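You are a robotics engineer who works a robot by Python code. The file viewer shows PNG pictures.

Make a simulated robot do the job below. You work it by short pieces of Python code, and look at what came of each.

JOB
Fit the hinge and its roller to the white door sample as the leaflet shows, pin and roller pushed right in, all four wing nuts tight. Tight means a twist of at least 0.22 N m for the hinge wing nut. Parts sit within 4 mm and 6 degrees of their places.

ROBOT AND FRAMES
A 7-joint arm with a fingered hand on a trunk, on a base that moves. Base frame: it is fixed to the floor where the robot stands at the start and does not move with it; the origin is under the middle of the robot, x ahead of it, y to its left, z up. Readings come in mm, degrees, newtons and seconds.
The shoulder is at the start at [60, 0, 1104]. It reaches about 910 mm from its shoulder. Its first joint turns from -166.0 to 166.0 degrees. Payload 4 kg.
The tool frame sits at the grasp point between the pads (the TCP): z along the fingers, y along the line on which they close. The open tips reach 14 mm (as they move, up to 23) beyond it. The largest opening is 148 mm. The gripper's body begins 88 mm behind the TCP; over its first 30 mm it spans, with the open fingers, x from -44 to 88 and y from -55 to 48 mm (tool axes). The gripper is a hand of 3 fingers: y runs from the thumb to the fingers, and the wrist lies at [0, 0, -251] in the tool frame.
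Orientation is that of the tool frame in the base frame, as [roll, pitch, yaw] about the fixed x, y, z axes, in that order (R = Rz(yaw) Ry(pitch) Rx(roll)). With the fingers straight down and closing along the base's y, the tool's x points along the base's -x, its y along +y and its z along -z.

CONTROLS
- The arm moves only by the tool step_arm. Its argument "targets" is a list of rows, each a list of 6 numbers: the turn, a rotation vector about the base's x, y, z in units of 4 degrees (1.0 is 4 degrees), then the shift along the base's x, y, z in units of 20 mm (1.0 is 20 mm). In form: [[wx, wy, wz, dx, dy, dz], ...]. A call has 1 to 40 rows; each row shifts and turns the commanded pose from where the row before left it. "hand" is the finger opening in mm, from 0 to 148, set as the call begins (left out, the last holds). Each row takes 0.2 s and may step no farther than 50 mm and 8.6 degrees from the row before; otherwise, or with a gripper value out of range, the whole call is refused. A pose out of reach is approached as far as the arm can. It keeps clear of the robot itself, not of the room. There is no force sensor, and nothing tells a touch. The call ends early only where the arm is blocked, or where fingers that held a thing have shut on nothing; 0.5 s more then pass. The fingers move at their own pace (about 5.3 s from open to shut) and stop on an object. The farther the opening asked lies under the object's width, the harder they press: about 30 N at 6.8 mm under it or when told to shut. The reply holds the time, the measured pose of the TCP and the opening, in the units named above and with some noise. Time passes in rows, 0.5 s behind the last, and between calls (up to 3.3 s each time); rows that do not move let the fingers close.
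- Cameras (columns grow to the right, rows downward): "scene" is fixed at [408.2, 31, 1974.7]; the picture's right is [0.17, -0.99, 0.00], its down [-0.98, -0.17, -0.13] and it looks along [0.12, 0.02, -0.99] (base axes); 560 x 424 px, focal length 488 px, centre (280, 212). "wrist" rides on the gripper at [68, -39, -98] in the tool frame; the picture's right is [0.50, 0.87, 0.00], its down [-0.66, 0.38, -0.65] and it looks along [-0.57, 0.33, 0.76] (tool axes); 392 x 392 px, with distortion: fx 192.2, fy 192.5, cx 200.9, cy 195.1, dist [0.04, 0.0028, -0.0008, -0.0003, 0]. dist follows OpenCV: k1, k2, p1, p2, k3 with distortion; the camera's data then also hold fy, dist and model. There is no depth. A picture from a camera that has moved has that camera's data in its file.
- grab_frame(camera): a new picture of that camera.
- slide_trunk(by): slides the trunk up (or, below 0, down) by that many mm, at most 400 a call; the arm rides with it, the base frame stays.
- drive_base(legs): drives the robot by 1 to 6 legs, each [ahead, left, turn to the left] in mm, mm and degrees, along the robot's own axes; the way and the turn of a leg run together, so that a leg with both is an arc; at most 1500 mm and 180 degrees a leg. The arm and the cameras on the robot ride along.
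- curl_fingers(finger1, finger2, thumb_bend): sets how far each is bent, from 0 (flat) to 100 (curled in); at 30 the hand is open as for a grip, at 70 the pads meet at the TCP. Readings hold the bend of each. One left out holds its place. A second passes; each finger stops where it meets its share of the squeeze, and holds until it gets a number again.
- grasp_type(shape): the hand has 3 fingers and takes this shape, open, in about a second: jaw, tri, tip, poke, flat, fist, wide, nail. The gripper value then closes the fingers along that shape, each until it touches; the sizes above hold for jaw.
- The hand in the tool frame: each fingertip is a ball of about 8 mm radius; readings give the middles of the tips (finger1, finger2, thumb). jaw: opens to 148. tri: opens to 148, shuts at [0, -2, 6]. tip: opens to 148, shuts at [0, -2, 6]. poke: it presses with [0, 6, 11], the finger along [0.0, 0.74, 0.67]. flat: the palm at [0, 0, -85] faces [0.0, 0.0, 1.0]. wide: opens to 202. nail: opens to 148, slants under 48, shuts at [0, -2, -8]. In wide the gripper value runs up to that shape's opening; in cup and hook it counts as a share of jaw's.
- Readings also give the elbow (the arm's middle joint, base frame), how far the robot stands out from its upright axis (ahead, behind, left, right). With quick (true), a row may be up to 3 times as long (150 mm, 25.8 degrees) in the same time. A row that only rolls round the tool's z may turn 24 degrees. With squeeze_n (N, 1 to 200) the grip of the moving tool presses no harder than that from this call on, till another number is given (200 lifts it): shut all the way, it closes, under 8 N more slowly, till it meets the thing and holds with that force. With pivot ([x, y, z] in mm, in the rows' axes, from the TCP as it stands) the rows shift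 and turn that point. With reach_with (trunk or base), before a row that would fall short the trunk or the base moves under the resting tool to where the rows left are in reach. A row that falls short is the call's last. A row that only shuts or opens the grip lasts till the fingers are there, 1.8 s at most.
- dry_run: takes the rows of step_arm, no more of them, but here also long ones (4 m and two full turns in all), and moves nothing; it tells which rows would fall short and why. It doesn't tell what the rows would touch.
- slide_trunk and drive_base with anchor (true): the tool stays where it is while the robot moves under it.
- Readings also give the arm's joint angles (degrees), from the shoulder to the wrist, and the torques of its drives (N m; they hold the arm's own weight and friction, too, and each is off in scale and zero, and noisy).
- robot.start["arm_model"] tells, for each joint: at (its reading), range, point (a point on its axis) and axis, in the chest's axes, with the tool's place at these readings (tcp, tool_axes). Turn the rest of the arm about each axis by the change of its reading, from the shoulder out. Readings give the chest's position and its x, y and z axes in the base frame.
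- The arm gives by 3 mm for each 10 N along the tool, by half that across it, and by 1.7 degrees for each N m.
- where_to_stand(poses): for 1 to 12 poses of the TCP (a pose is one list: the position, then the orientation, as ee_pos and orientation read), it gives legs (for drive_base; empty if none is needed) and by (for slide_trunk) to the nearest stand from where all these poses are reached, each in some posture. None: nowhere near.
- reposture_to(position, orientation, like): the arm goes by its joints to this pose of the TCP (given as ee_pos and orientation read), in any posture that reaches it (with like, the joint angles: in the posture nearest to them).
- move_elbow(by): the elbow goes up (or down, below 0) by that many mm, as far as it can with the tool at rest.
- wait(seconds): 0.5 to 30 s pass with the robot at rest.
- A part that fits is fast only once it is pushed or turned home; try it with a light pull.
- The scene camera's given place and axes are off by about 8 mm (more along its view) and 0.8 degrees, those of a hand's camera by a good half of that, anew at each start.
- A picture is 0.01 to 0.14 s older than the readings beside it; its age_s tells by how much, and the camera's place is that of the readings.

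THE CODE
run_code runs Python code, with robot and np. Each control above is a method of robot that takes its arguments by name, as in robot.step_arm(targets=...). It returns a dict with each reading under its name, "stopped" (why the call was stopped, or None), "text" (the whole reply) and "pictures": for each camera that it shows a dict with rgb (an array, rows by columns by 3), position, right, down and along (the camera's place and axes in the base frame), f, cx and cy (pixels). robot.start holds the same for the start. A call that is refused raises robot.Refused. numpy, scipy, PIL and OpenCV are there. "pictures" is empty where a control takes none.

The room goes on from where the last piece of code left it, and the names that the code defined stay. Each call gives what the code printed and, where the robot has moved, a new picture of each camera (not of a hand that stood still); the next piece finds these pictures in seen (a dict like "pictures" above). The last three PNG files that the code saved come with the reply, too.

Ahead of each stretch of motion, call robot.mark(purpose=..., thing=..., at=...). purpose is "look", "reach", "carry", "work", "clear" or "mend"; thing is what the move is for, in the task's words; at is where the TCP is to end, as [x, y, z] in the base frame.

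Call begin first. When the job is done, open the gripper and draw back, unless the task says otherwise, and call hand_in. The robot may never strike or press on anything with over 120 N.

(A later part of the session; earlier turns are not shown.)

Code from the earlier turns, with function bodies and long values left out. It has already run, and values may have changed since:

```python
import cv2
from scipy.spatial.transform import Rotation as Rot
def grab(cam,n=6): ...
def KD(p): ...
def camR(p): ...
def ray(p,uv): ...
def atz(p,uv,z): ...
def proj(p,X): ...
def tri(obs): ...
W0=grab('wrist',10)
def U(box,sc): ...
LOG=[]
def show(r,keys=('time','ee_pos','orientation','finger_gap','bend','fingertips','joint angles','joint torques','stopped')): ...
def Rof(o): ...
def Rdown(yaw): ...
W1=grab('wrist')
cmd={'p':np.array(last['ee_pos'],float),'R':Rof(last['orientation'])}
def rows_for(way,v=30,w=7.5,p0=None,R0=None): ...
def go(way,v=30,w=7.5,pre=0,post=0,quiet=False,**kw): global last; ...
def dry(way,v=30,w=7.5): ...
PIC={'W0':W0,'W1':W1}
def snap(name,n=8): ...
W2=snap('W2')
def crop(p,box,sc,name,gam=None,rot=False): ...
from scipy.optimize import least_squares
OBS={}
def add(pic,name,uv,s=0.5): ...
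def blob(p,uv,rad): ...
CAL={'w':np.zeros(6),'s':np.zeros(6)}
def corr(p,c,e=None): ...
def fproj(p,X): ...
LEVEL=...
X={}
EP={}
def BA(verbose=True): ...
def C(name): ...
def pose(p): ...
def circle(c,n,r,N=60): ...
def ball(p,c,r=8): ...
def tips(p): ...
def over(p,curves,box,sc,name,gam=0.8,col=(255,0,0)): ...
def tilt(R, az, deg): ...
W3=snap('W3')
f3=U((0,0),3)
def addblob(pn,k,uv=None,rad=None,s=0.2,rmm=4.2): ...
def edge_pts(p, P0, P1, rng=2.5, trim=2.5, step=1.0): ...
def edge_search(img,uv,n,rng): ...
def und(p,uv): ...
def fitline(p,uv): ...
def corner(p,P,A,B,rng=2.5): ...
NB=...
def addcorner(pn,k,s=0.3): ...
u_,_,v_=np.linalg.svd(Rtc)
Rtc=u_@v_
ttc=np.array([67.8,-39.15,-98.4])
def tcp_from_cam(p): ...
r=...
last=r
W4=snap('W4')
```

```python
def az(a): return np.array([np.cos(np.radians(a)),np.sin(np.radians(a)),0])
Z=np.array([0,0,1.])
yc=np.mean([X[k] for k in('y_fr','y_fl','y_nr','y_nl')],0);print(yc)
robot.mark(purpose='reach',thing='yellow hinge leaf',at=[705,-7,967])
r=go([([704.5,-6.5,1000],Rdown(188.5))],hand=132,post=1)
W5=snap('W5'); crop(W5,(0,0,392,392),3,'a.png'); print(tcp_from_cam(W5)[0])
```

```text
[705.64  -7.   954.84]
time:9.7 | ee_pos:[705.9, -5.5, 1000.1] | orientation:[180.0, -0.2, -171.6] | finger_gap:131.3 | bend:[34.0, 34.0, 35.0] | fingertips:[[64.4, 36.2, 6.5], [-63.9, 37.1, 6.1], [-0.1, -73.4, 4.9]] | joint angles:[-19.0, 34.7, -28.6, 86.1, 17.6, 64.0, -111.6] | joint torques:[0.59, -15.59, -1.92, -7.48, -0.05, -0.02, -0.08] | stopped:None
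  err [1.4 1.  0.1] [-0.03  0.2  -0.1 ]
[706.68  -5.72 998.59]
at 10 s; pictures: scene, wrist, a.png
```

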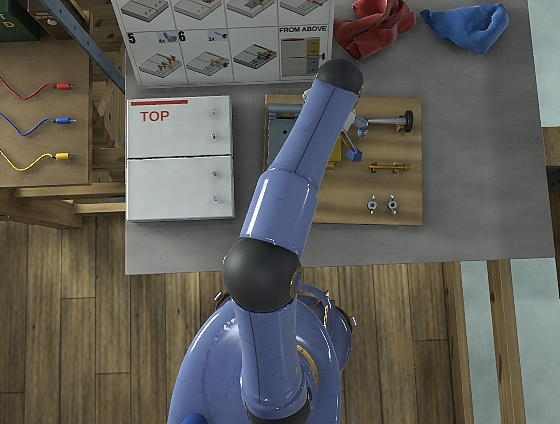

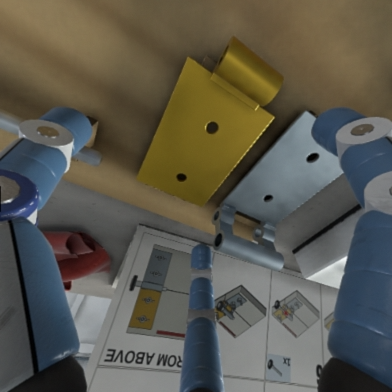

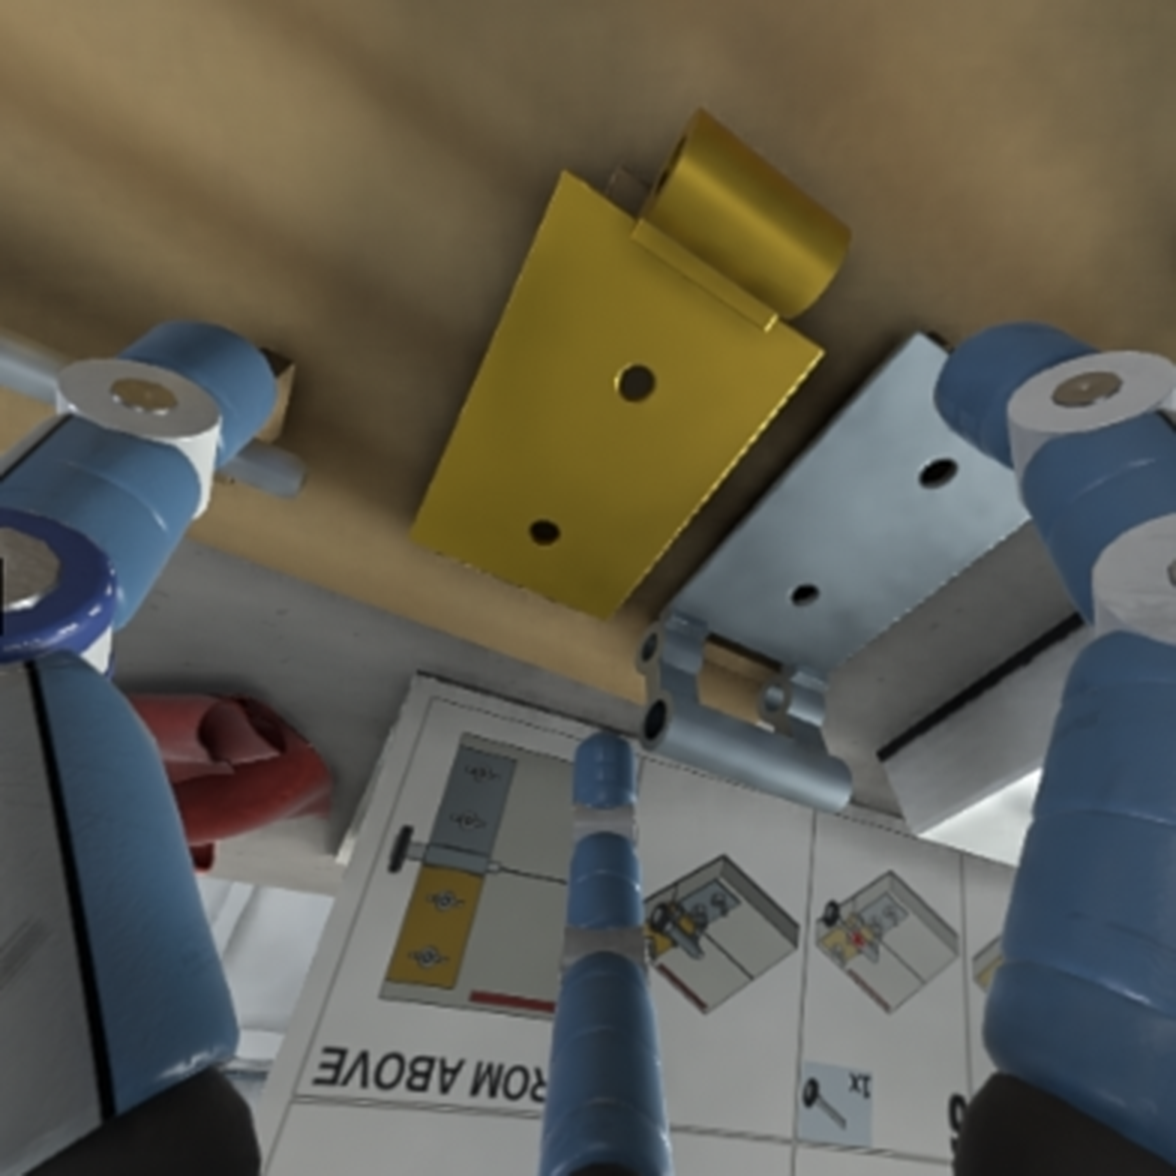

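```python
TOOLCAM=dict(W5);TOOLCAM['position']=ttc.copy();TOOLCAM['right'],TOOLCAM['down'],TOOLCAM['along']=Rtc.T
SYM=[((201.5,112),92),((200.4,260),168),((200.2,375),90)]
EXTRA=[]
def BA(verbose=True):
    from collections import Counter
    cnt=Counter(k for _,k in OBS); names=[k for k in cnt if cnt[k]>=2 or any(k in L for L in LEVEL)]; pics=sorted({p for p,_ in OBS}); wp=[p for p in pics if p[0]=='W']
    x0=[CAL['w'],CAL['s']]+[EP.get(p,np.zeros(6)) for p in wp]+[X[k] if k in X else tri([(C(p),uv[0]) for (p,kk),uv in OBS.items() if kk==k])[0] for k in names]
    by={p:[(names.index(k),uv,s) for (pp,k),(uv,s) in OBS.items() if pp==p and k in names] for p in pics}
    by={p:([i for i,_,_ in v],np.array([u for _,u,_ in v]),np.array([s for _,_,s in v])[:,None]) for p,v in by.items() if v}
    sy=np.c_[und(TOOLCAM,[s[0] for s in SYM]),np.ones(len(SYM))]*np.array([s[1] for s in SYM])[:,None]
    def f(x,rep=False):
        cw,cs=x[:6],x[6:12];E=x[12:12+6*len(wp)].reshape(-1,6);P=x[12+6*len(wp):].reshape(-1,3)
        res=[cw/[.35,.35,.35,3,3,5],cs/[.6,.6,.6,6,6,12],(E/[.1,.1,.1,.4,.4,.4]).ravel()]
        q=corr(TOOLCAM,cw);res.append((q['position']+sy@camR(q).T)@[.5,.866,0]/0.35)
        for p,(I,UV,SG) in by.items():
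            q=corr(PIC[p],cw,E[wp.index(p)]) if p[0]=='W' else corr(PIC[p],cs)
            d=fproj(q,P[I])-UV; ds=d/SG; res.append(ds.ravel())
            if rep and np.abs(ds).max()>2.2: print(p,'rms',d.std().round(2),[(names[I[j]],d[j].round(1).tolist()) for j in range(len(d)) if np.abs(ds[j]).max()>2.2])
        for L in LEVEL:
            z=P[[names.index(k) for k in L if k in names],2]
            if len(z): res.append((z-z.mean())/0.2)
        for e in EXTRA: res.append(np.atleast_1d(e(dict(zip(names,P)),cw)))
        return np.concatenate(res)
    o=least_squares(f,np.concatenate(x0),loss='soft_l1',f_scale=2,ftol=1e-5);x=o.x; sd=np.sqrt(np.diag(np.linalg.pinv(o.jac.T@o.jac)))
    CAL['w'],CAL['s']=x[:6],x[6:12]
    for i,p in enumerate(wp):EP[p]=x[12+6*i:18+6*i]
    for i,k in enumerate(names):X[k]=x[12+6*len(wp)+3*i:][:3]
    f(x,True);print('cal',CAL,'sd',sd[:6],'cam in tool',corr(TOOLCAM,CAL['w'])['position'])
    for i,k in enumerate(names):
        if verbose is True or (verbose and k in verbose): print(k,X[k],sd[12+6*len(wp)+3*i:][:3])
for k,uv in {'yh1':(544,531),'yh2':(637,383),'gh1':(805,594),'gh2':(939,472)}.items(): print(k,addblob('W5',k,f3(*uv)),fproj(C('W5'),X[k]))
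BA(False)
for k in ['y_fr','y_fl','y_nr','y_nl']: print(addcorner('W5',k))
add('W5','g_nr',f3(918,331),.6);add('W5','door_fr',f3(915,835),.6)
BA(); print(EP)
q=corr(TOOLCAM,CAL['w']); over(q,[ball(q,np.array(c_)) for c_ in last['fingertips']],(0,20,392,290),4,'a.png')
```

```text
yh1 [181.01 176.98] [[181.48 177.57]]
yh2 [211.87 127.44] [[212.68 127.4 ]]
gh1 [267.7  197.61] [[268.95 198.5 ]]
gh2 [312.22 157.23] [[314.11 157.69]]
W0 rms 0.35 [('nutR', [-0.1, -0.7]), ('nutL2', [0.3, 0.7])]
W1 rms 0.45 [('board_fr', [-0.5, 1.2]), ('nutL2', [0.9, 1.2])]
cal {'w': array([ 0.14, -0.01, -0.15,  0.13, -1.32,  5.42]), 's': array([-0.19, -0.44, -0.37,  3.57,  1.14,  8.51])} sd [0.11 0.1  0.13 0.3  0.97 1.59] cam in tool [ 65.66 -37.76 -93.43]
[0. 0.]
[0. 0.]
[0. 0.]
[0. 0.]
W0 rms 0.35 [('nutR', [-0.1, -0.7]), ('nutL2', [0.3, 0.7])]
W1 rms 0.45 [('board_fr', [-0.6, 1.2]), ('nutL2', [0.9, 1.3])]
W4 rms 0.18 [('y_fr', [0.8, -0.2])]
cal {'w': array([ 0.15, -0.03, -0.19,  0.15, -1.1 ,  5.04]), 's': array([-0.19, -0.42, -0.39,  3.29,  1.19,  7.58])} sd [0.11 0.1  0.13 0.3  0.97 1.57] cam in tool [ 65.74 -37.79 -93.87]
board_nr [ 559.59 -242.5   939.31] [1.28 0.91 1.85]
board_nl [508.06  90.91 939.31] [1.07 1.23 1.85]
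board_fr [ 834.18 -201.43  939.31] [1.41 0.99 1.85]
nutR [ 588.74 -172.37  952.28] [0.84 0.66 1.59]
nutR2 [ 580.69 -130.47  952.17] [0.77 0.67 1.57]
nutL2 [565.17  15.19 952.14] [0.72 0.72 1.59]
nutL [580.91  72.24 952.25] [0.71 0.8  1.59]
yh1 [736.96  -3.86 950.69] [0.7  0.67 1.64]
yh2 [685.44 -11.46 950.6 ] [0.65 0.64 1.64]
gh2 [653.09  70.09 950.62] [0.66 0.76 1.64]
y_fr [766.01 -34.96 950.52] [0.79 0.69 1.64]
pinhead [ 671.21 -193.88  963.86] [1.66 1.2  2.76]
pintip [ 657.78 -108.06  962.23] [1.19 0.8  2.4 ]
rolltip [749.86 -62.92 969.21] [1.5  0.95 2.27]
door_nr [504.64 152.49 969.83] [1.11 1.27 1.96]
door_nl [459.35 364.84 969.83] [1.33 1.82 1.96]
door_fr [756.77 207.83 969.81] [1.13 1.36 1.95]
door_fl [709.76 419.92 969.86] [1.61 1.86 1.97]
door_nr_bot [503.95 150.29 933.86] [1.11 1.46 2.46]
s1 [713.16 231.59 983.24] [1.39 1.38 1.97]
s2 [662.13 221.73 983.24] [1.26 1.33 1.97]
s3 [584.09 203.9  983.2 ] [1.15 1.36 1.97]
s4 [533.81 193.93 983.23] [1.1  1.33 1.97]
gh1 [704.34  77.42 950.52] [0.68 0.77 1.64]
y_fl [754.7   34.97 950.6 ] [0.8  0.77 1.64]
y_nr [662.26 -50.82 950.56] [0.67 0.63 1.64]
y_nl [651.53  19.25 950.61] [0.66 0.69 1.64]
g_nr [635.62  31.93 950.6 ] [0.67 0.73 1.64]
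g_nl [625.09 101.49 950.6 ] [0.72 0.89 1.64]
{'W0': array([-0.03,  0.03, -0.09, -0.03, -0.11,  0.04]), 'W1': array([ 0.2 , -0.04,  0.04, -0.11,  0.35,  0.3 ]), 'W2': array([ 0.04,  0.01,  0.02,  0.18,  0.18, -0.16]), 'W3': array([-0.09, -0.09,  0.02,  0.32, -0.04, -0.37]), 'W4': array([-0.14, -0.03,  0.03,  0.11, -0.39, -0.53]), 'W5': array([ 0.07, -0.  ,  0.03, -0.54,  0.01,  0.99])}
at 10 s; pictures: a.png
```

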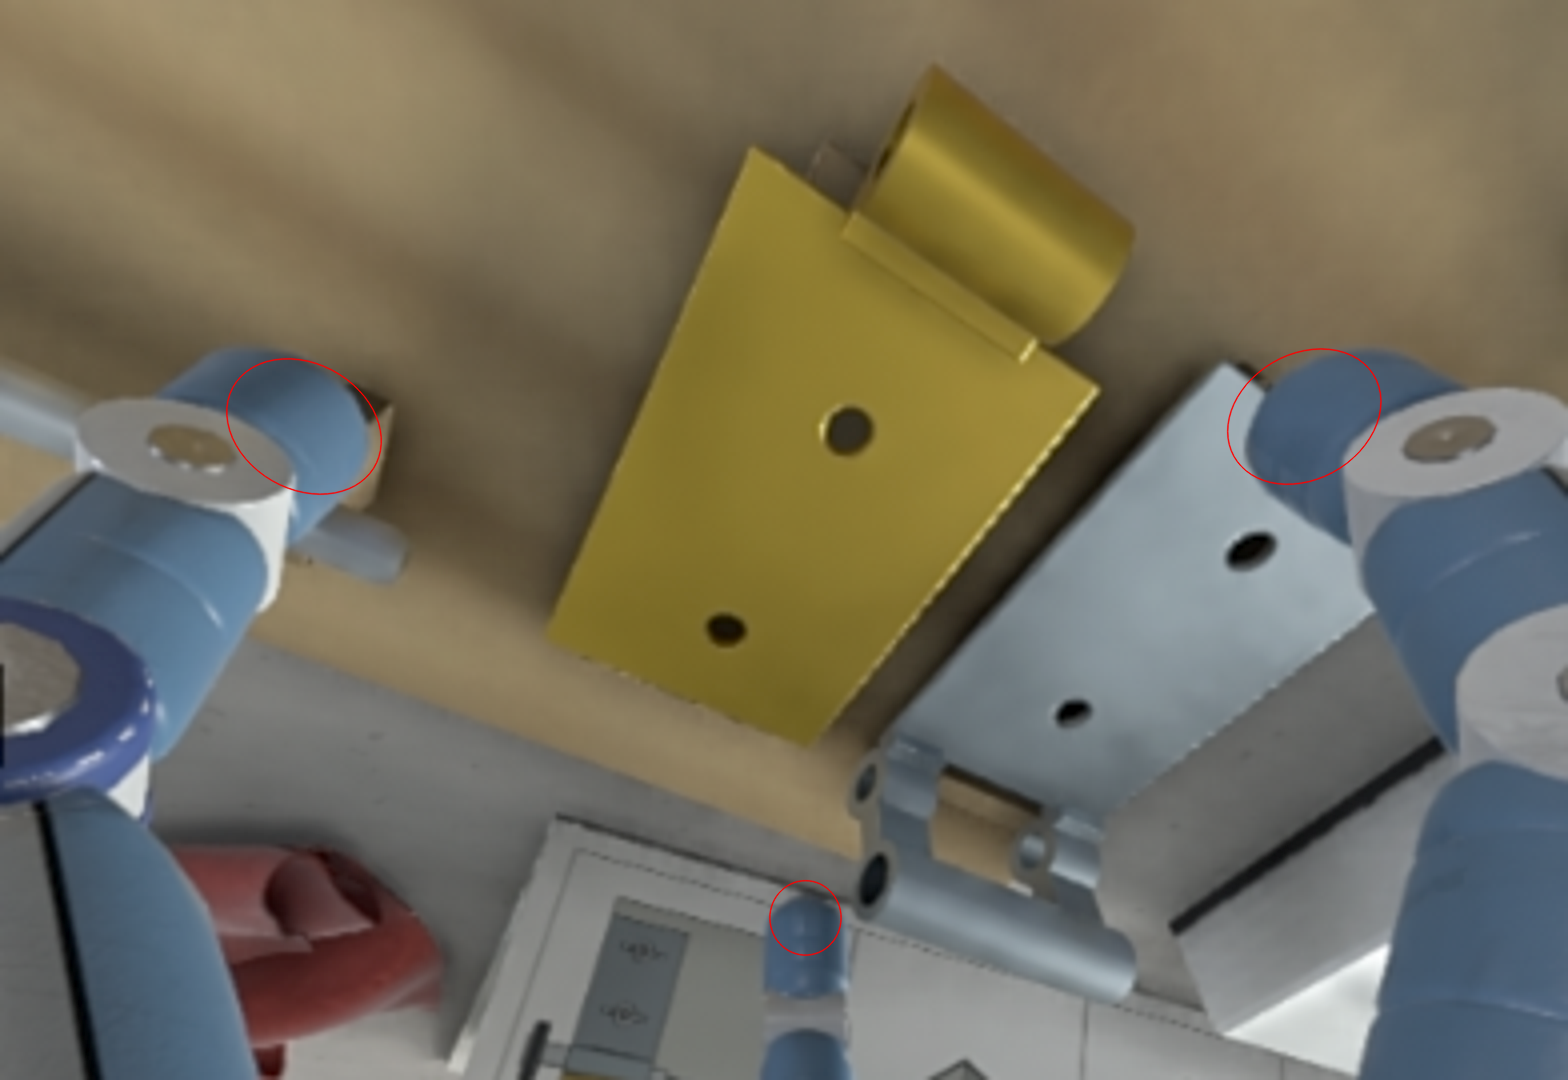

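```python
yc=np.mean([X[k] for k in('y_fr','y_fl','y_nr','y_nl')],0); uY,vY=az(8.65),az(98.65)
P=atz(C('W5'),f3(624,168),947.5);print('riser',(P-yc)@uY,(P-yc)@vY, 'holes',[((X[k]-yc)@uY,(X[k]-yc)@vY) for k in('yh1','yh2')])
cmd['p']=cmd['p']+[1.6,0.4,-0.6]; cmd['R']=Rot.from_rotvec([0,0.2,0],degrees=True).as_matrix()@cmd['R']
g=yc+0.7*vY; g[2]=955
robot.mark(purpose='reach',thing='yellow hinge leaf',at=g.round().tolist())
r=go([(g+[0,0,12],Rdown(188.65),16),(g,None,6)])
W6=snap('W6'); crop(W6,(0,0,392,300),4,'a.png',0.8); print(tcp_from_cam(W6)[0])
```

```text
riser -58.13275956677649 -24.82770365863481 holes [(np.float64(28.616676382450922), np.float64(-0.27358468293811405)), (np.float64(-23.460144601184314), np.float64(-0.042272037793881674))]
time:11.0 | ee_pos:[708.0, -7.3, 956.9] | orientation:[-179.9, 0.2, -171.4] | finger_gap:131.3 | bend:[34.0, 34.0, 35.0] | fingertips:[[64.4, 36.2, 6.5], [-63.9, 37.1, 6.1], [-0.1, -73.4, 4.9]] | joint angles:[-18.7, 38.3, -28.5, 88.7, 20.4, 58.0, -114.0] | joint torques:[0.59, -14.97, -2.09, -7.07, -0.03, -0.05, -0.16] | stopped:None
  err [-0.52 -0.1   1.9 ] [-0.07 -0.21 -0.05]
[710.04  -8.79 955.47]
at 11 s; pictures: scene, wrist, a.png
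```

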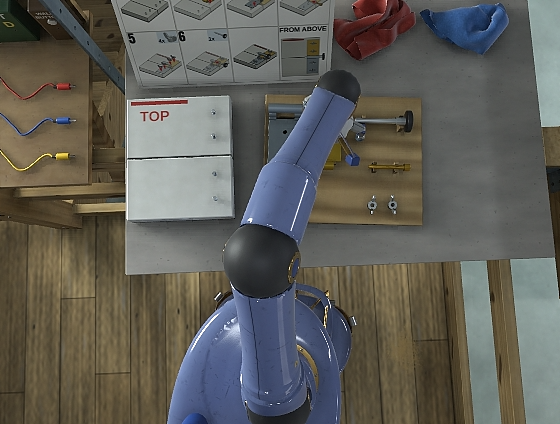

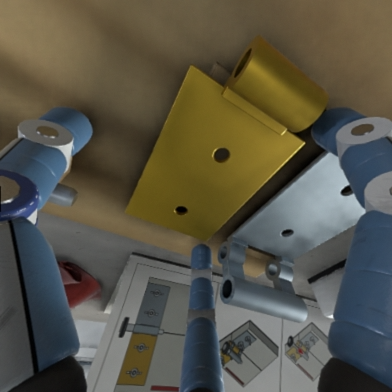

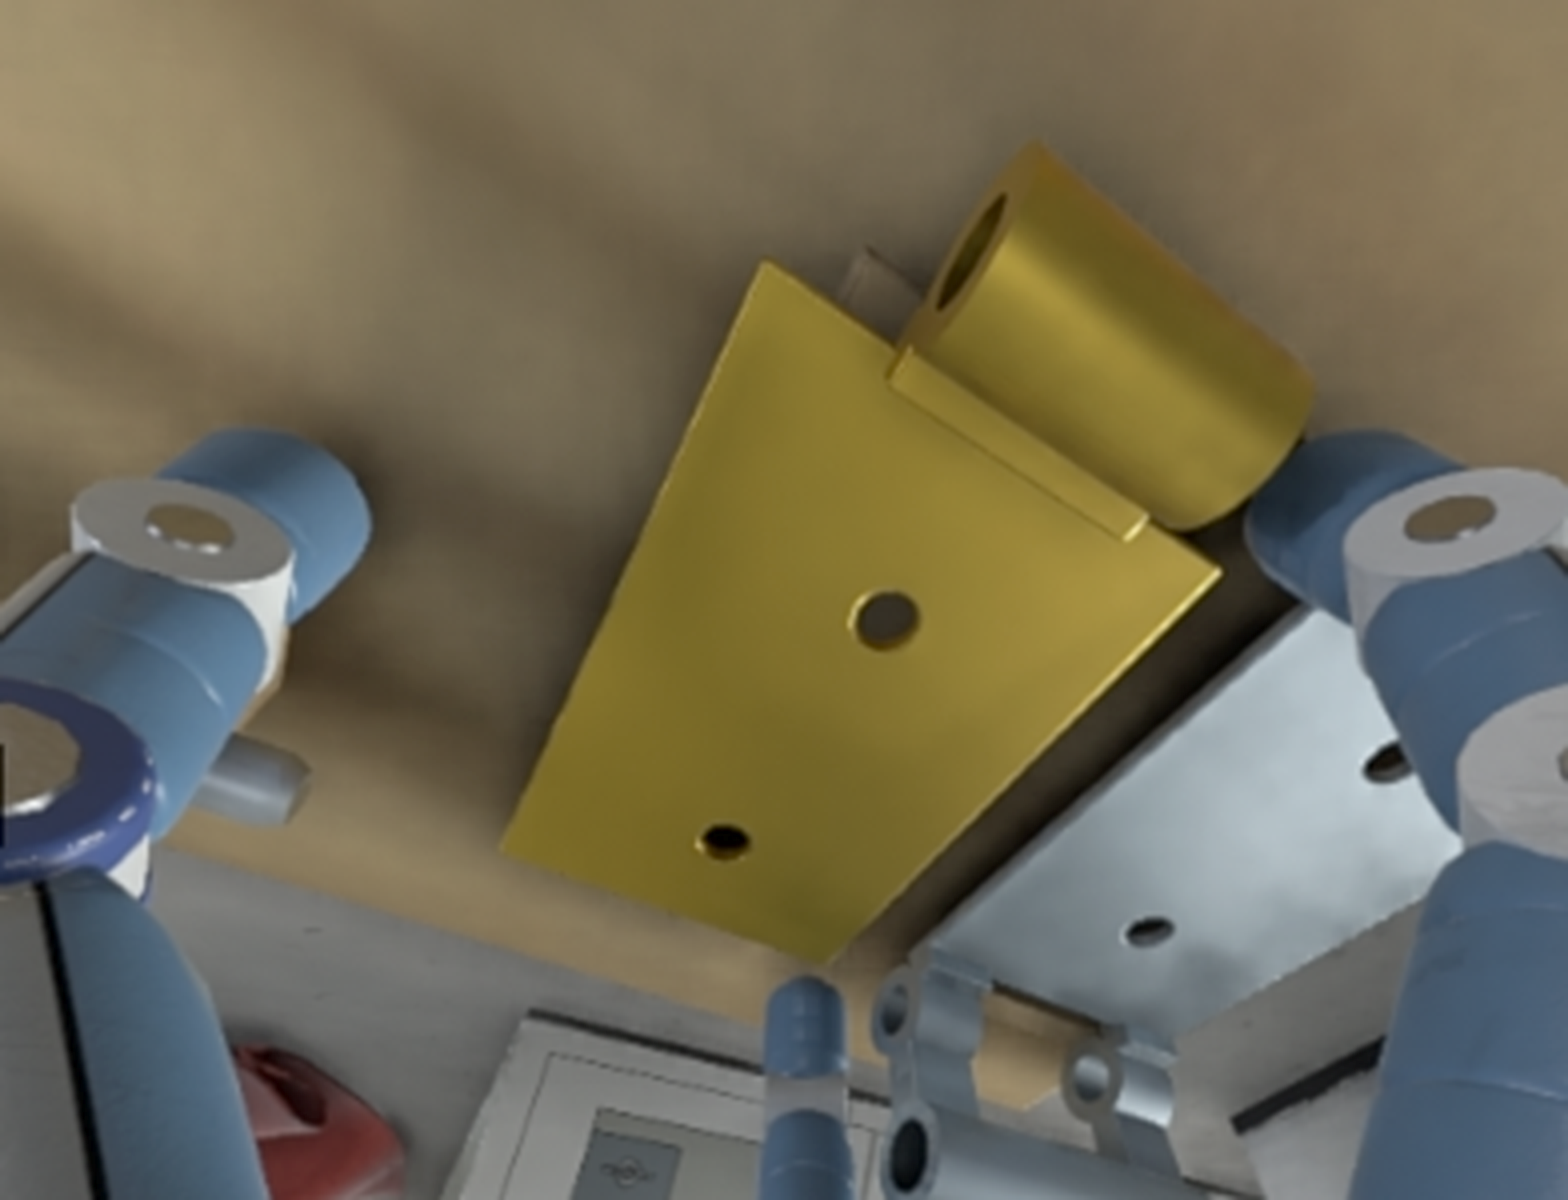

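```python
def TC(p):  # picture with the calibrated camera in the tool frame
    q=corr(TOOLCAM,CAL['w']); q['rgb']=p['rgb']; q['r']=p['r']; return q
def seg(A,B,n=30): return np.linspace(np.array(A,float),np.array(B,float),n)
def xf(x,P): return np.asarray(P)@Rot.from_euler('xyz',x[3:6],degrees=True).as_matrix().T+x[:3]
def efit(views,x0,sig,rngs=(4,2.5,1.5,1.2),minst=4,prior=None,rep=True):
    # views: list of (camera, function(x,camera)->list of 3D curves)
    x=np.array(x0,float);sig=np.array(sig,float);pr=x.copy() if prior is None else np.array(prior,float)
    imgs=[cv2.GaussianBlur(q['rgb'].astype(np.float32),(0,0),0.5) for q,_ in views]
    for rng in rngs:
        D=[]
        for (q,fn),img in zip(views,imgs):
            uvs=[fproj(q,c_) for c_ in fn(x,q)];t=np.concatenate([np.gradient(u,axis=0) for u in uvs]);L=np.linalg.norm(t,axis=1);t/=L[:,None];n=np.c_[-t[:,1],t[:,0]];uv=np.concatenate(uvs)
            e,st=edge_search(img,uv,n,rng);H,Wd=img.shape[:2];ok=(st>minst)&(uv[:,0]>2)&(uv[:,1]>2)&(uv[:,0]<Wd-3)&(uv[:,1]<H-3)
            if 'mask' in q: ok&=~q['mask'][np.clip(uv[:,1].round().astype(int),0,H-1),np.clip(uv[:,0].round().astype(int),0,Wd-1)]
            D.append((e,n,ok*np.sqrt(np.minimum(L/4,1))))
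        def f(x): return np.concatenate([((fproj(q,np.concatenate(fn(x,q)))-e)*n).sum(1)*w/0.3 for (q,fn),(e,n,w) in zip(views,D)]+[(x-pr)/sig])
        o=least_squares(f,x,loss='soft_l1',f_scale=1,x_scale=np.minimum(sig,1));x=o.x
    sd=np.sqrt(np.diag(np.linalg.pinv(o.jac.T@o.jac)))
    if rep: print('fit',x,'sd',sd,'px',[(np.abs(((fproj(q,np.concatenate(fn(x,q)))-e)*n).sum(1))[w>0].mean().round(2),int((w>0).sum()),len(w)) for (q,fn),(e,n,w) in zip(views,D)])
    return x
def ymodel(x,q=None):
    L,Wd=(x[6],x[7]) if len(x)>6 else YD
    return [xf(x,c_) for c_ in [seg([-L+2,-Wd,0],[L-2,-Wd,0],50),seg([-L+8,Wd,0],[L-10,Wd,0],50),seg([L,-Wd+2,0],[L,Wd-10,0]),seg([-L,-Wd+2,0],[-L,-21,0],10),seg([-L,25,0],[-L,Wd-2,0],6)]]
for k in ['yh1','yh2','gh1']: addblob('W6',k,s=0.5)
for k in ['y_fr','y_fl','y_nr','y_nl']: addcorner('W6',k)
BA(['yh1','yh2','board_nl']);print(EP['W6'])
xy=efit([(C(n),ymodel) for n in('W2','W4','W5','W6')],[*yc,0,0,8.65,52.5,35.4],[5,5,5,.1,.1,3,2,2]);YD=xy[6:8]
xt=efit([(TC(W6),ymodel)],[0,0,5,180,0,180],[9]*6)
print([(X[k]-xy[:3])@np.c_[az(xy[5]),az(xy[5]+90)] for k in('yh1','yh2')])
q=TC(W6);over(q,ymodel(xt)+[xf(xt,circle([u,0,0],Z,4.2)) for u in(28.5,-23.5)]+[ball(q,np.array(c_)) for c_ in last['fingertips']],(30,20,372,290),4,'a.png')
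```

```text
W0 rms 0.35 [('nutR', [-0.1, -0.7]), ('nutL2', [0.3, 0.7])]
W1 rms 0.45 [('board_fr', [-0.6, 1.2]), ('nutL2', [0.9, 1.3])]
W4 rms 0.2 [('y_fr', [0.8, -0.3])]
cal {'w': array([ 0.18, -0.1 , -0.18,  0.29, -1.39,  5.37]), 's': array([-0.17, -0.4 , -0.34,  3.07,  1.41,  7.85])} sd [0.1  0.09 0.13 0.29 0.93 1.45] cam in tool [ 65.82 -37.67 -93.43]
board_nl [508.25  90.61 938.68] [1.07 1.22 1.79]
yh1 [737.32  -4.26 949.77] [0.7  0.63 1.54]
yh2 [685.72 -11.82 949.69] [0.66 0.6  1.53]
[ 0.05  0.    0.11 -0.42  0.6   0.31]
fit [709.1   -8.25 949.48   0.02   0.05   8.59  52.5   35.53] sd [0.1  0.07 0.16 0.09 0.09 0.04 0.09 0.06] px [(np.float64(0.14), 145, 146), (np.float64(0.22), 144, 146), (np.float64(0.16), 146, 146), (np.float64(0.12), 146, 146)]
fit [  0.51  -0.25   6.19 179.84  -0.33 179.96] sd [0.05 0.03 0.11 0.19 0.11 0.04] px [(np.float64(0.11), 146, 146)]
[array([28.49, -0.27]), array([-23.66,  -0.04])]
at 11 s; pictures: a.png
```

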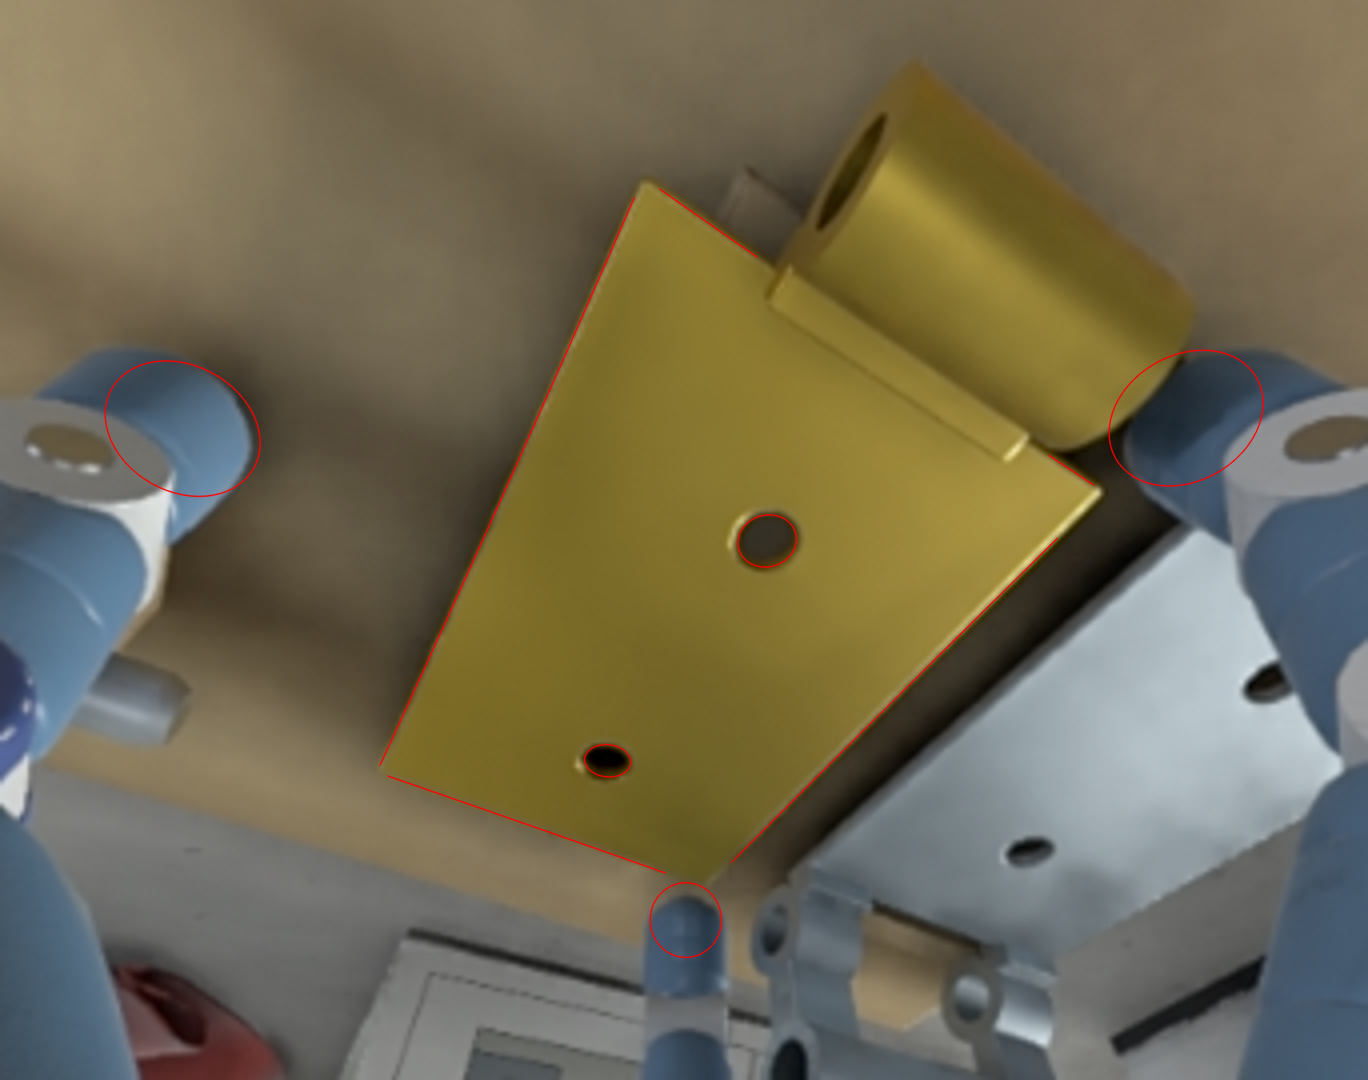

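```python
r=go([(cmd['p']+[0,0,-2]-0.4*uY-0.5*vY,None)],hand=0,squeeze_n=15,post=12)
print(r['text'])
W7=snap('W7'); q=TC(W7)
xt=efit([(q,ymodel)],xt+[0,0,-2,0,0,0],[9]*6,rngs=(6,4,2,1.2))
over(q,ymodel(xt)+[ball(q,np.array(c_)) for c_ in last['fingertips']],(30,20,372,290),4,'a.png')
```

```text
time:13.8 | ee_pos:[707.9, -7.0, 953.4] | orientation:[-179.9, 0.2, -171.4] | finger_gap:118.4 | bend:[37.0, 37.0, 40.0] | fingertips:[[60.0, 35.2, 6.2], [-58.7, 34.0, 6.0], [0.0, -59.9, 5.9]] | joint angles:[-18.7, 38.4, -28.3, 89.0, 20.5, 57.6, -114.1] | joint torques:[0.22, -15.83, -2.15, -7.23, -0.04, 0.02, -0.08] | stopped:None
  err [-0.3   0.75  0.4 ] [-0.07 -0.21 -0.05]
time: 13.8
ee_pos: [707.9, -7.0, 953.4]
orientation: [-179.9, 0.2, -171.4]
finger_gap: 118.4
shape: jaw
bend: [37.0, 37.0, 40.0]
fingertips: [[60.0, 35.2, 6.2], [-58.7, 34.0, 6.0], [0.0, -59.9, 5.9]]
joint angles: [-18.7, 38.4, -28.3, 89.0, 20.5, 57.6, -114.1]
joint torques: [0.22, -15.83, -2.15, -7.23, -0.04, 0.02, -0.08]
elbow: [421.1, 55.3, 1349.6]
joints allow a turn about the tool's z of: [310.0, -110.0]
trunk travel left (down, up): [-539.0, 51.0]
robot x, y, heading: [131.5, -1.2, -0.2]
stands out: [644.0, 298.0, 324.0, 261.0]
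chest position: [135.5, 0.1, 1103.6]
chest axes: [[1.0, -0.0015, -0.0001], [0.0015, 1.0, -0.0001], [0.0001, 0.0001, 1.0]]
fit [ -0.05  -1.18   3.89 179.92  -0.13 180.08] sd [0.05 0.03 0.11 0.19 0.11 0.04] px [(np.float64(0.11), 146, 146)]
at 14 s; pictures: scene, wrist, a.png
```

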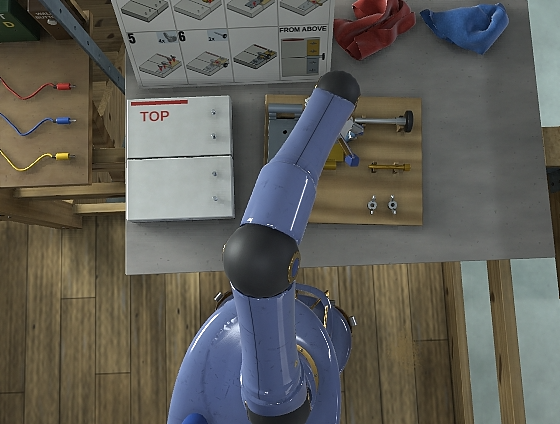

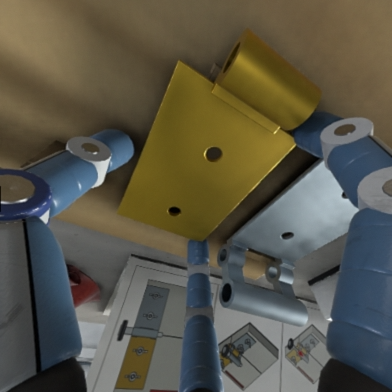

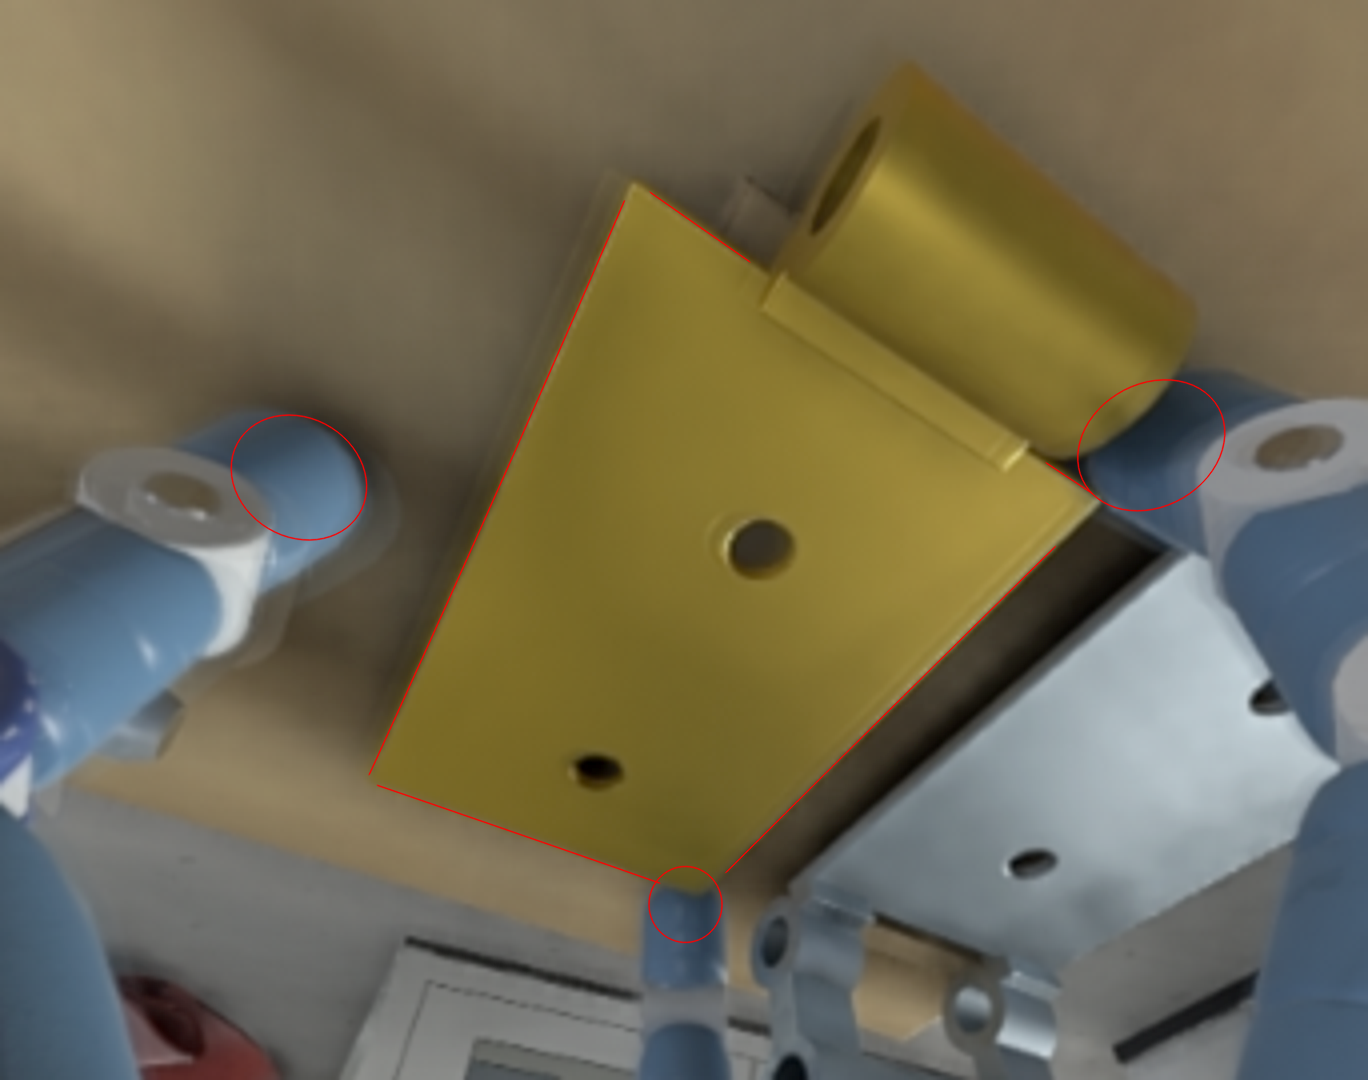

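```python
def rest(s=1.0):
    global last
    last=robot.wait(seconds=s); LOG.append(last); return last
def settle(n=8,s=0.6):
    for i in range(n):
        f0=np.array(last['fingertips']); r=rest(s); show(r,('time','ee_pos','finger_gap','bend','fingertips'))
        if np.abs(np.array(r['fingertips'])-f0).max()<0.25: break
settle()
W7=snap('W7'); q=TC(W7)
xt=efit([(q,ymodel)],xt,[9]*6,rngs=(8,4,2,1.2))
over(q,ymodel(xt)+[ball(q,np.array(c_)) for c_ in last['fingertips']],(30,20,372,290),4,'a.png')
```

```text
time:15.1 | ee_pos:[707.3, -6.5, 954.1] | finger_gap:108.7 | bend:[40.0, 40.0, 44.0] | fingertips:[[58.1, 28.4, 7.3], [-57.1, 28.3, 7.3], [-0.1, -47.8, 5.8]]
time:15.7 | ee_pos:[707.3, -6.6, 954.1] | finger_gap:108.7 | bend:[40.0, 40.0, 44.0] | fingertips:[[58.1, 28.4, 7.3], [-57.1, 28.3, 7.3], [-0.1, -47.8, 5.8]]
fit [ -0.47  -6.47   4.1  179.97  -0.27 179.32] sd [0.05 0.03 0.1  0.19 0.1  0.05] px [(np.float64(0.15), 139, 146)]
at 16 s; pictures: scene, wrist, a.png
```

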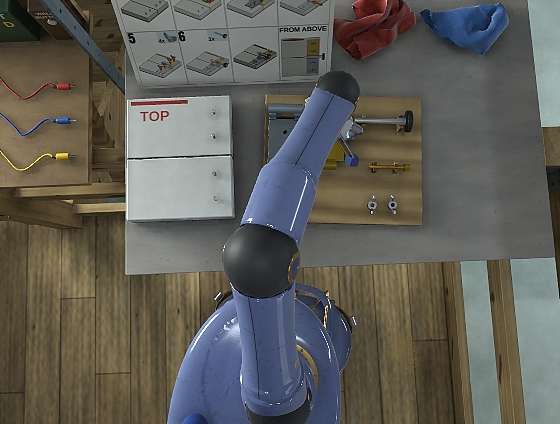

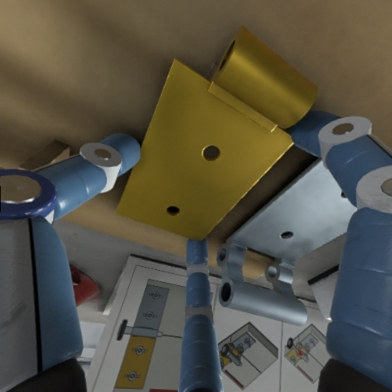

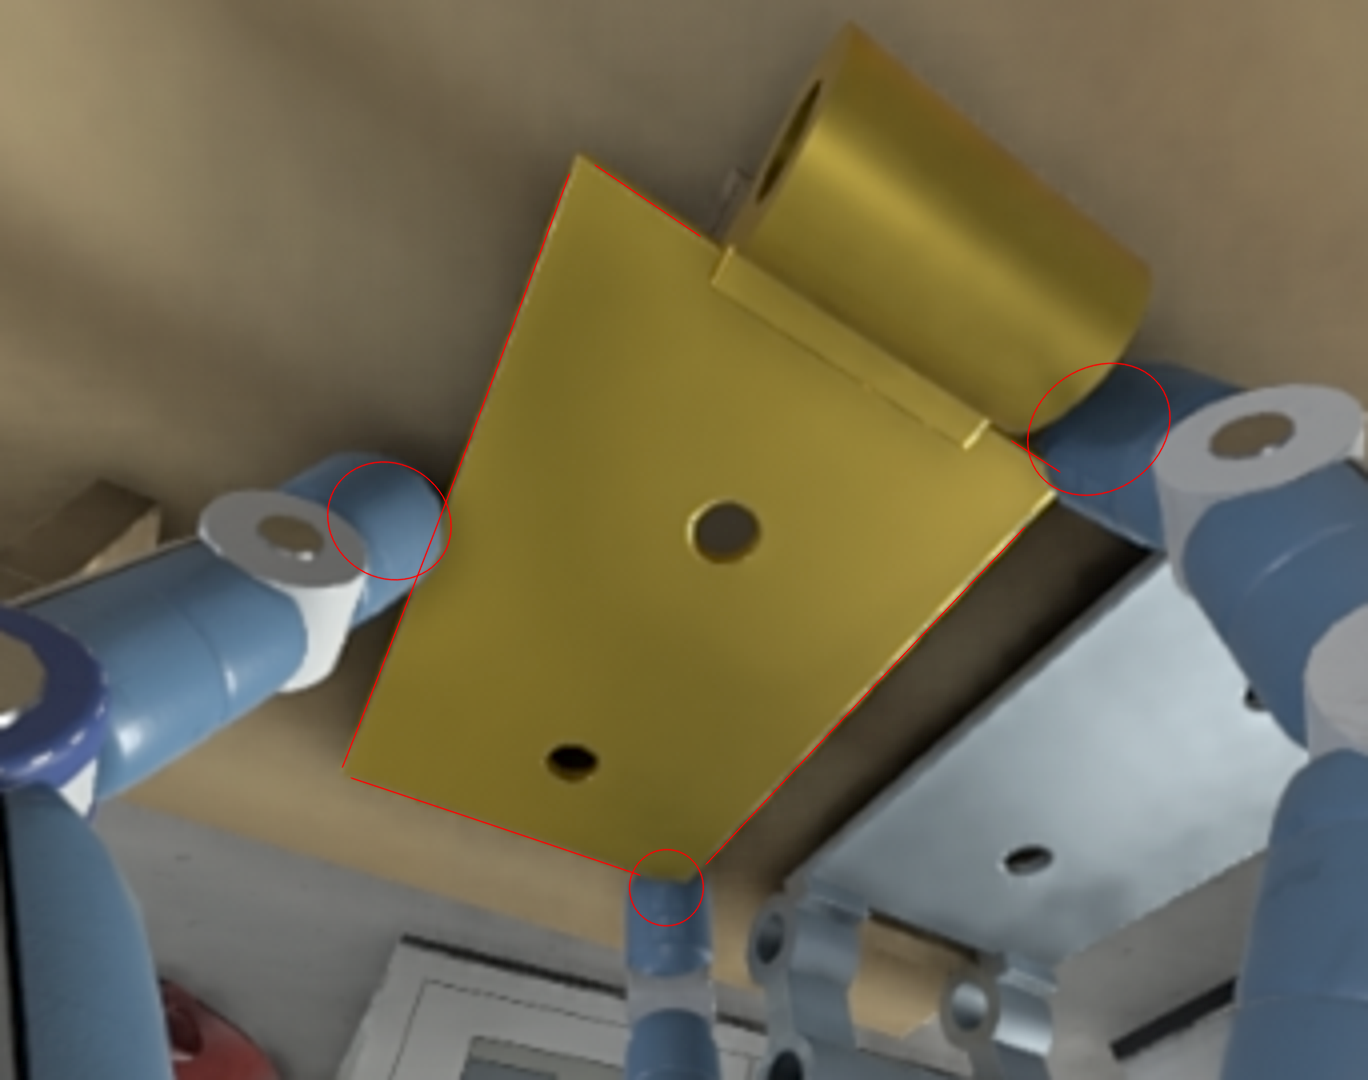

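```python
uD,vD=az(11.9),az(101.9)
tgt=np.array([684.2,232.3,0])
robot.mark(purpose='carry',thing='yellow hinge leaf',at=[684,232,983])
p=cmd['p']
r=go([(p+[0,0,14],None,7),(p+[0,0,50],None,18),(p+[0,18,72],None,30),(tgt-100*vD+[0,0,1025],Rdown(191.2),28)],post=1)
W8=snap('W8'); q=TC(W8)
xt=efit([(q,ymodel)],xt,[9]*6,rngs=(8,4,2,1.2))
q=C('W8');over(q,[X[k] for k in('s1','s2','s3','s4')],(100,20,392,290),4,'a.png',1)
```

```text
time:16.6 | ee_pos:[707.4, -8.2, 978.5] | orientation:[-179.9, 0.3, -171.5] | finger_gap:48.9 | bend:[63.0, 63.0, 57.0] | fingertips:[[20.6, 12.2, 2.5], [-20.4, 11.3, 0.8], [0.2, -26.4, 1.5]] | joint angles:[-19.0, 36.4, -28.8, 87.6, 19.2, 60.7, -113.0] | joint torques:[0.37, -15.0, -2.13, -7.46, -0.08, 0.07, -0.09] | stopped:stopped in row 3: the held thing left the tool; the commanded pose is now the measured one
  err [   2.58 -142.65  -46.5 ] [-0.05 -0.31 -2.7 ]
time: 16.6
ee_pos: [707.4, -8.2, 978.5]
orientation: [-179.9, 0.3, -171.5]
finger_gap: 48.9
shape: jaw
bend: [63.0, 63.0, 57.0]
fingertips: [[20.6, 12.2, 2.5], [-20.4, 11.3, 0.8], [0.2, -26.4, 1.5]]
joint angles: [-19.0, 36.4, -28.8, 87.6, 19.2, 60.7, -113.0]
joint torques: [0.37, -15.0, -2.13, -7.46, -0.08, 0.07, -0.09]
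elbow: [410.2, 56.3, 1358.0]
joints allow a turn about the tool's z of: [310.0, -110.0]
trunk travel left (down, up): [-539.0, 51.0]
robot x, y, heading: [131.5, -1.2, -0.2]
stands out: [632.0, 298.0, 324.0, 261.0]
chest position: [135.3, 0.1, 1103.6]
chest axes: [[1.0, -0.0017, 0.0001], [0.0017, 1.0, -0.0001], [-0.0001, 0.0001, 1.0]]
stopped in row 3: the held thing left the tool; the commanded pose is now the measured one
fit [  2.11  -7.09   0.09 179.83  -2.09 180.82] sd [0.09 0.09 0.17 0.24 0.16 0.12] px [(np.float64(0.49), 103, 146)]
at 17 s; pictures: scene, wrist, a.png
```

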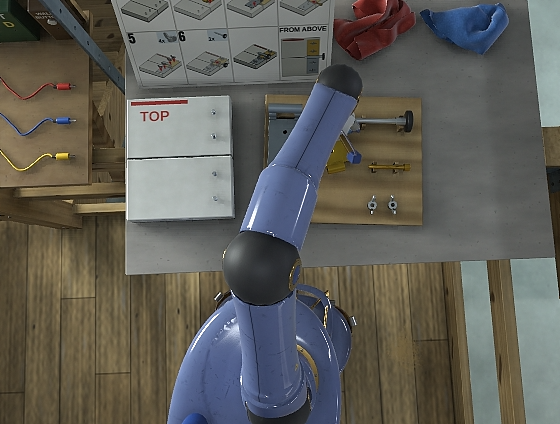

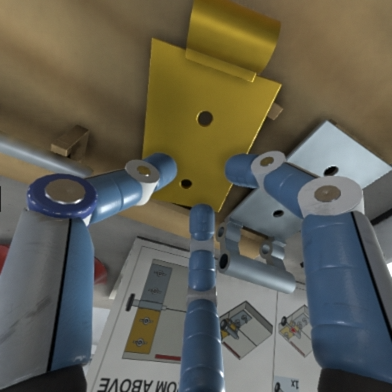

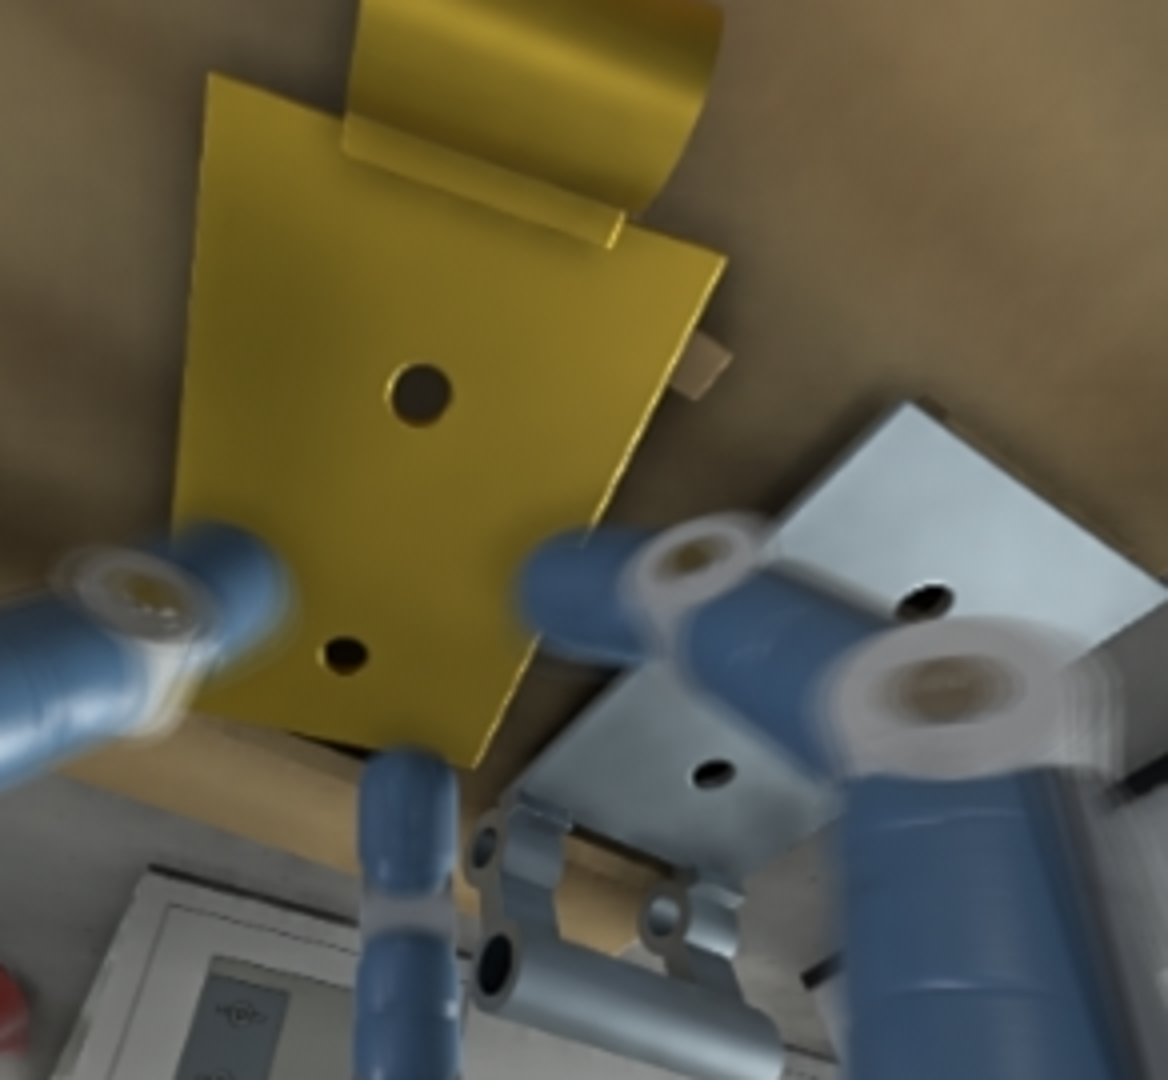

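```python
rest(0.5);show(last)
W8=snap('W8');t,R=tcp_from_cam(W8);print(t)
cmd['p']=(t+np.array(last['ee_pos'])+[708.2,-7.7,978.5])/3;cmd['R']=Rdown(188.6)
for k in ['gh1','gh2']: print(addblob('W8',k,s=0.5)-fproj(C('W8'),X[k])[0])
q=C('W8');f8=U((100,20),4)
def pnp(q,P,uv,x0,sig=None):
    sig=np.array(sig if sig is not None else [1e3]*6);x0=np.array(x0,float)
    o=least_squares(lambda x:np.r_[(fproj(q,xf(x,P))-uv).ravel(),(x-x0)/sig],x0);print('pnp',o.x,np.abs(o.fun[:-6]).max().round(2));return o.x
x8=pnp(q,[[-52.5,-35.5,0],[-52.5,35.5,0],[52.5,35.5,0],[-23.5,0,0],[28.5,0,0]],[f8(210,70),f8(728,258),f8(475,769),f8(421,395),f8(344,654)],xy[:6])
def ym2(x,q=None):
    L,Wd=YD
    return [xf(x,c_) for c_ in [seg([-L+2,-Wd,0],[10,-Wd,0],50),seg([-L+2,Wd,0],[-15,Wd,0],30),seg([30,Wd,0],[L-2,Wd,0],10),seg([L,-20,0],[L,0,0],10),seg([-L,-Wd+2,0],[-L,-22,0],10),seg([-L,25,0],[-L,Wd-2,0],6)]]
x8=efit([(q,ym2)],x8,[9]*6)
over(q,ym2(x8),(0,0,392,300),4,'a.png')
crop(grab('scene'),(260,85,425,200),8,'b.png',0.8)
for uv in [f8(733,357),f8(697,401),f8(700,333)]:
    print([((atz(q,uv,z)-xy[:3])@np.c_[uY,vY]).round(1).tolist() for z in (946.5,950)])
```

```text
time:18.8 | ee_pos:[707.6, -8.1, 978.1] | orientation:[-179.9, 0.2, -171.4] | finger_gap:0.0 | bend:[69.0, 69.0, 70.0] | fingertips:[[7.3, 4.1, 8.6], [-7.0, 3.9, 8.4], [0.3, -7.6, 7.1]] | joint angles:[-18.9, 36.5, -28.7, 87.5, 19.2, 60.7, -113.0] | joint torques:[0.23, -15.78, -2.11, -7.48, -0.03, 0.0, -0.09] | stopped:None
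[708.79  -7.07 977.78]
[-1.2  -4.22]
[1.05 0.67]
pnp [702.78 -17.08 949.01  -0.4   -0.22  22.41] 0.34
fit [702.74 -17.08 949.62   0.03  -0.58  22.6 ] sd [0.09 0.11 0.19 0.87 0.2  0.07] px [(np.float64(0.15), 110, 116)]
[[-58.0, 25.5], [-58.2, 23.8]]
[[-50.5, 25.5], [-50.9, 23.7]]
[[-58.0, 18.7], [-58.2, 17.2]]
at 19 s; pictures: scene, wrist, a.png, b.png
```

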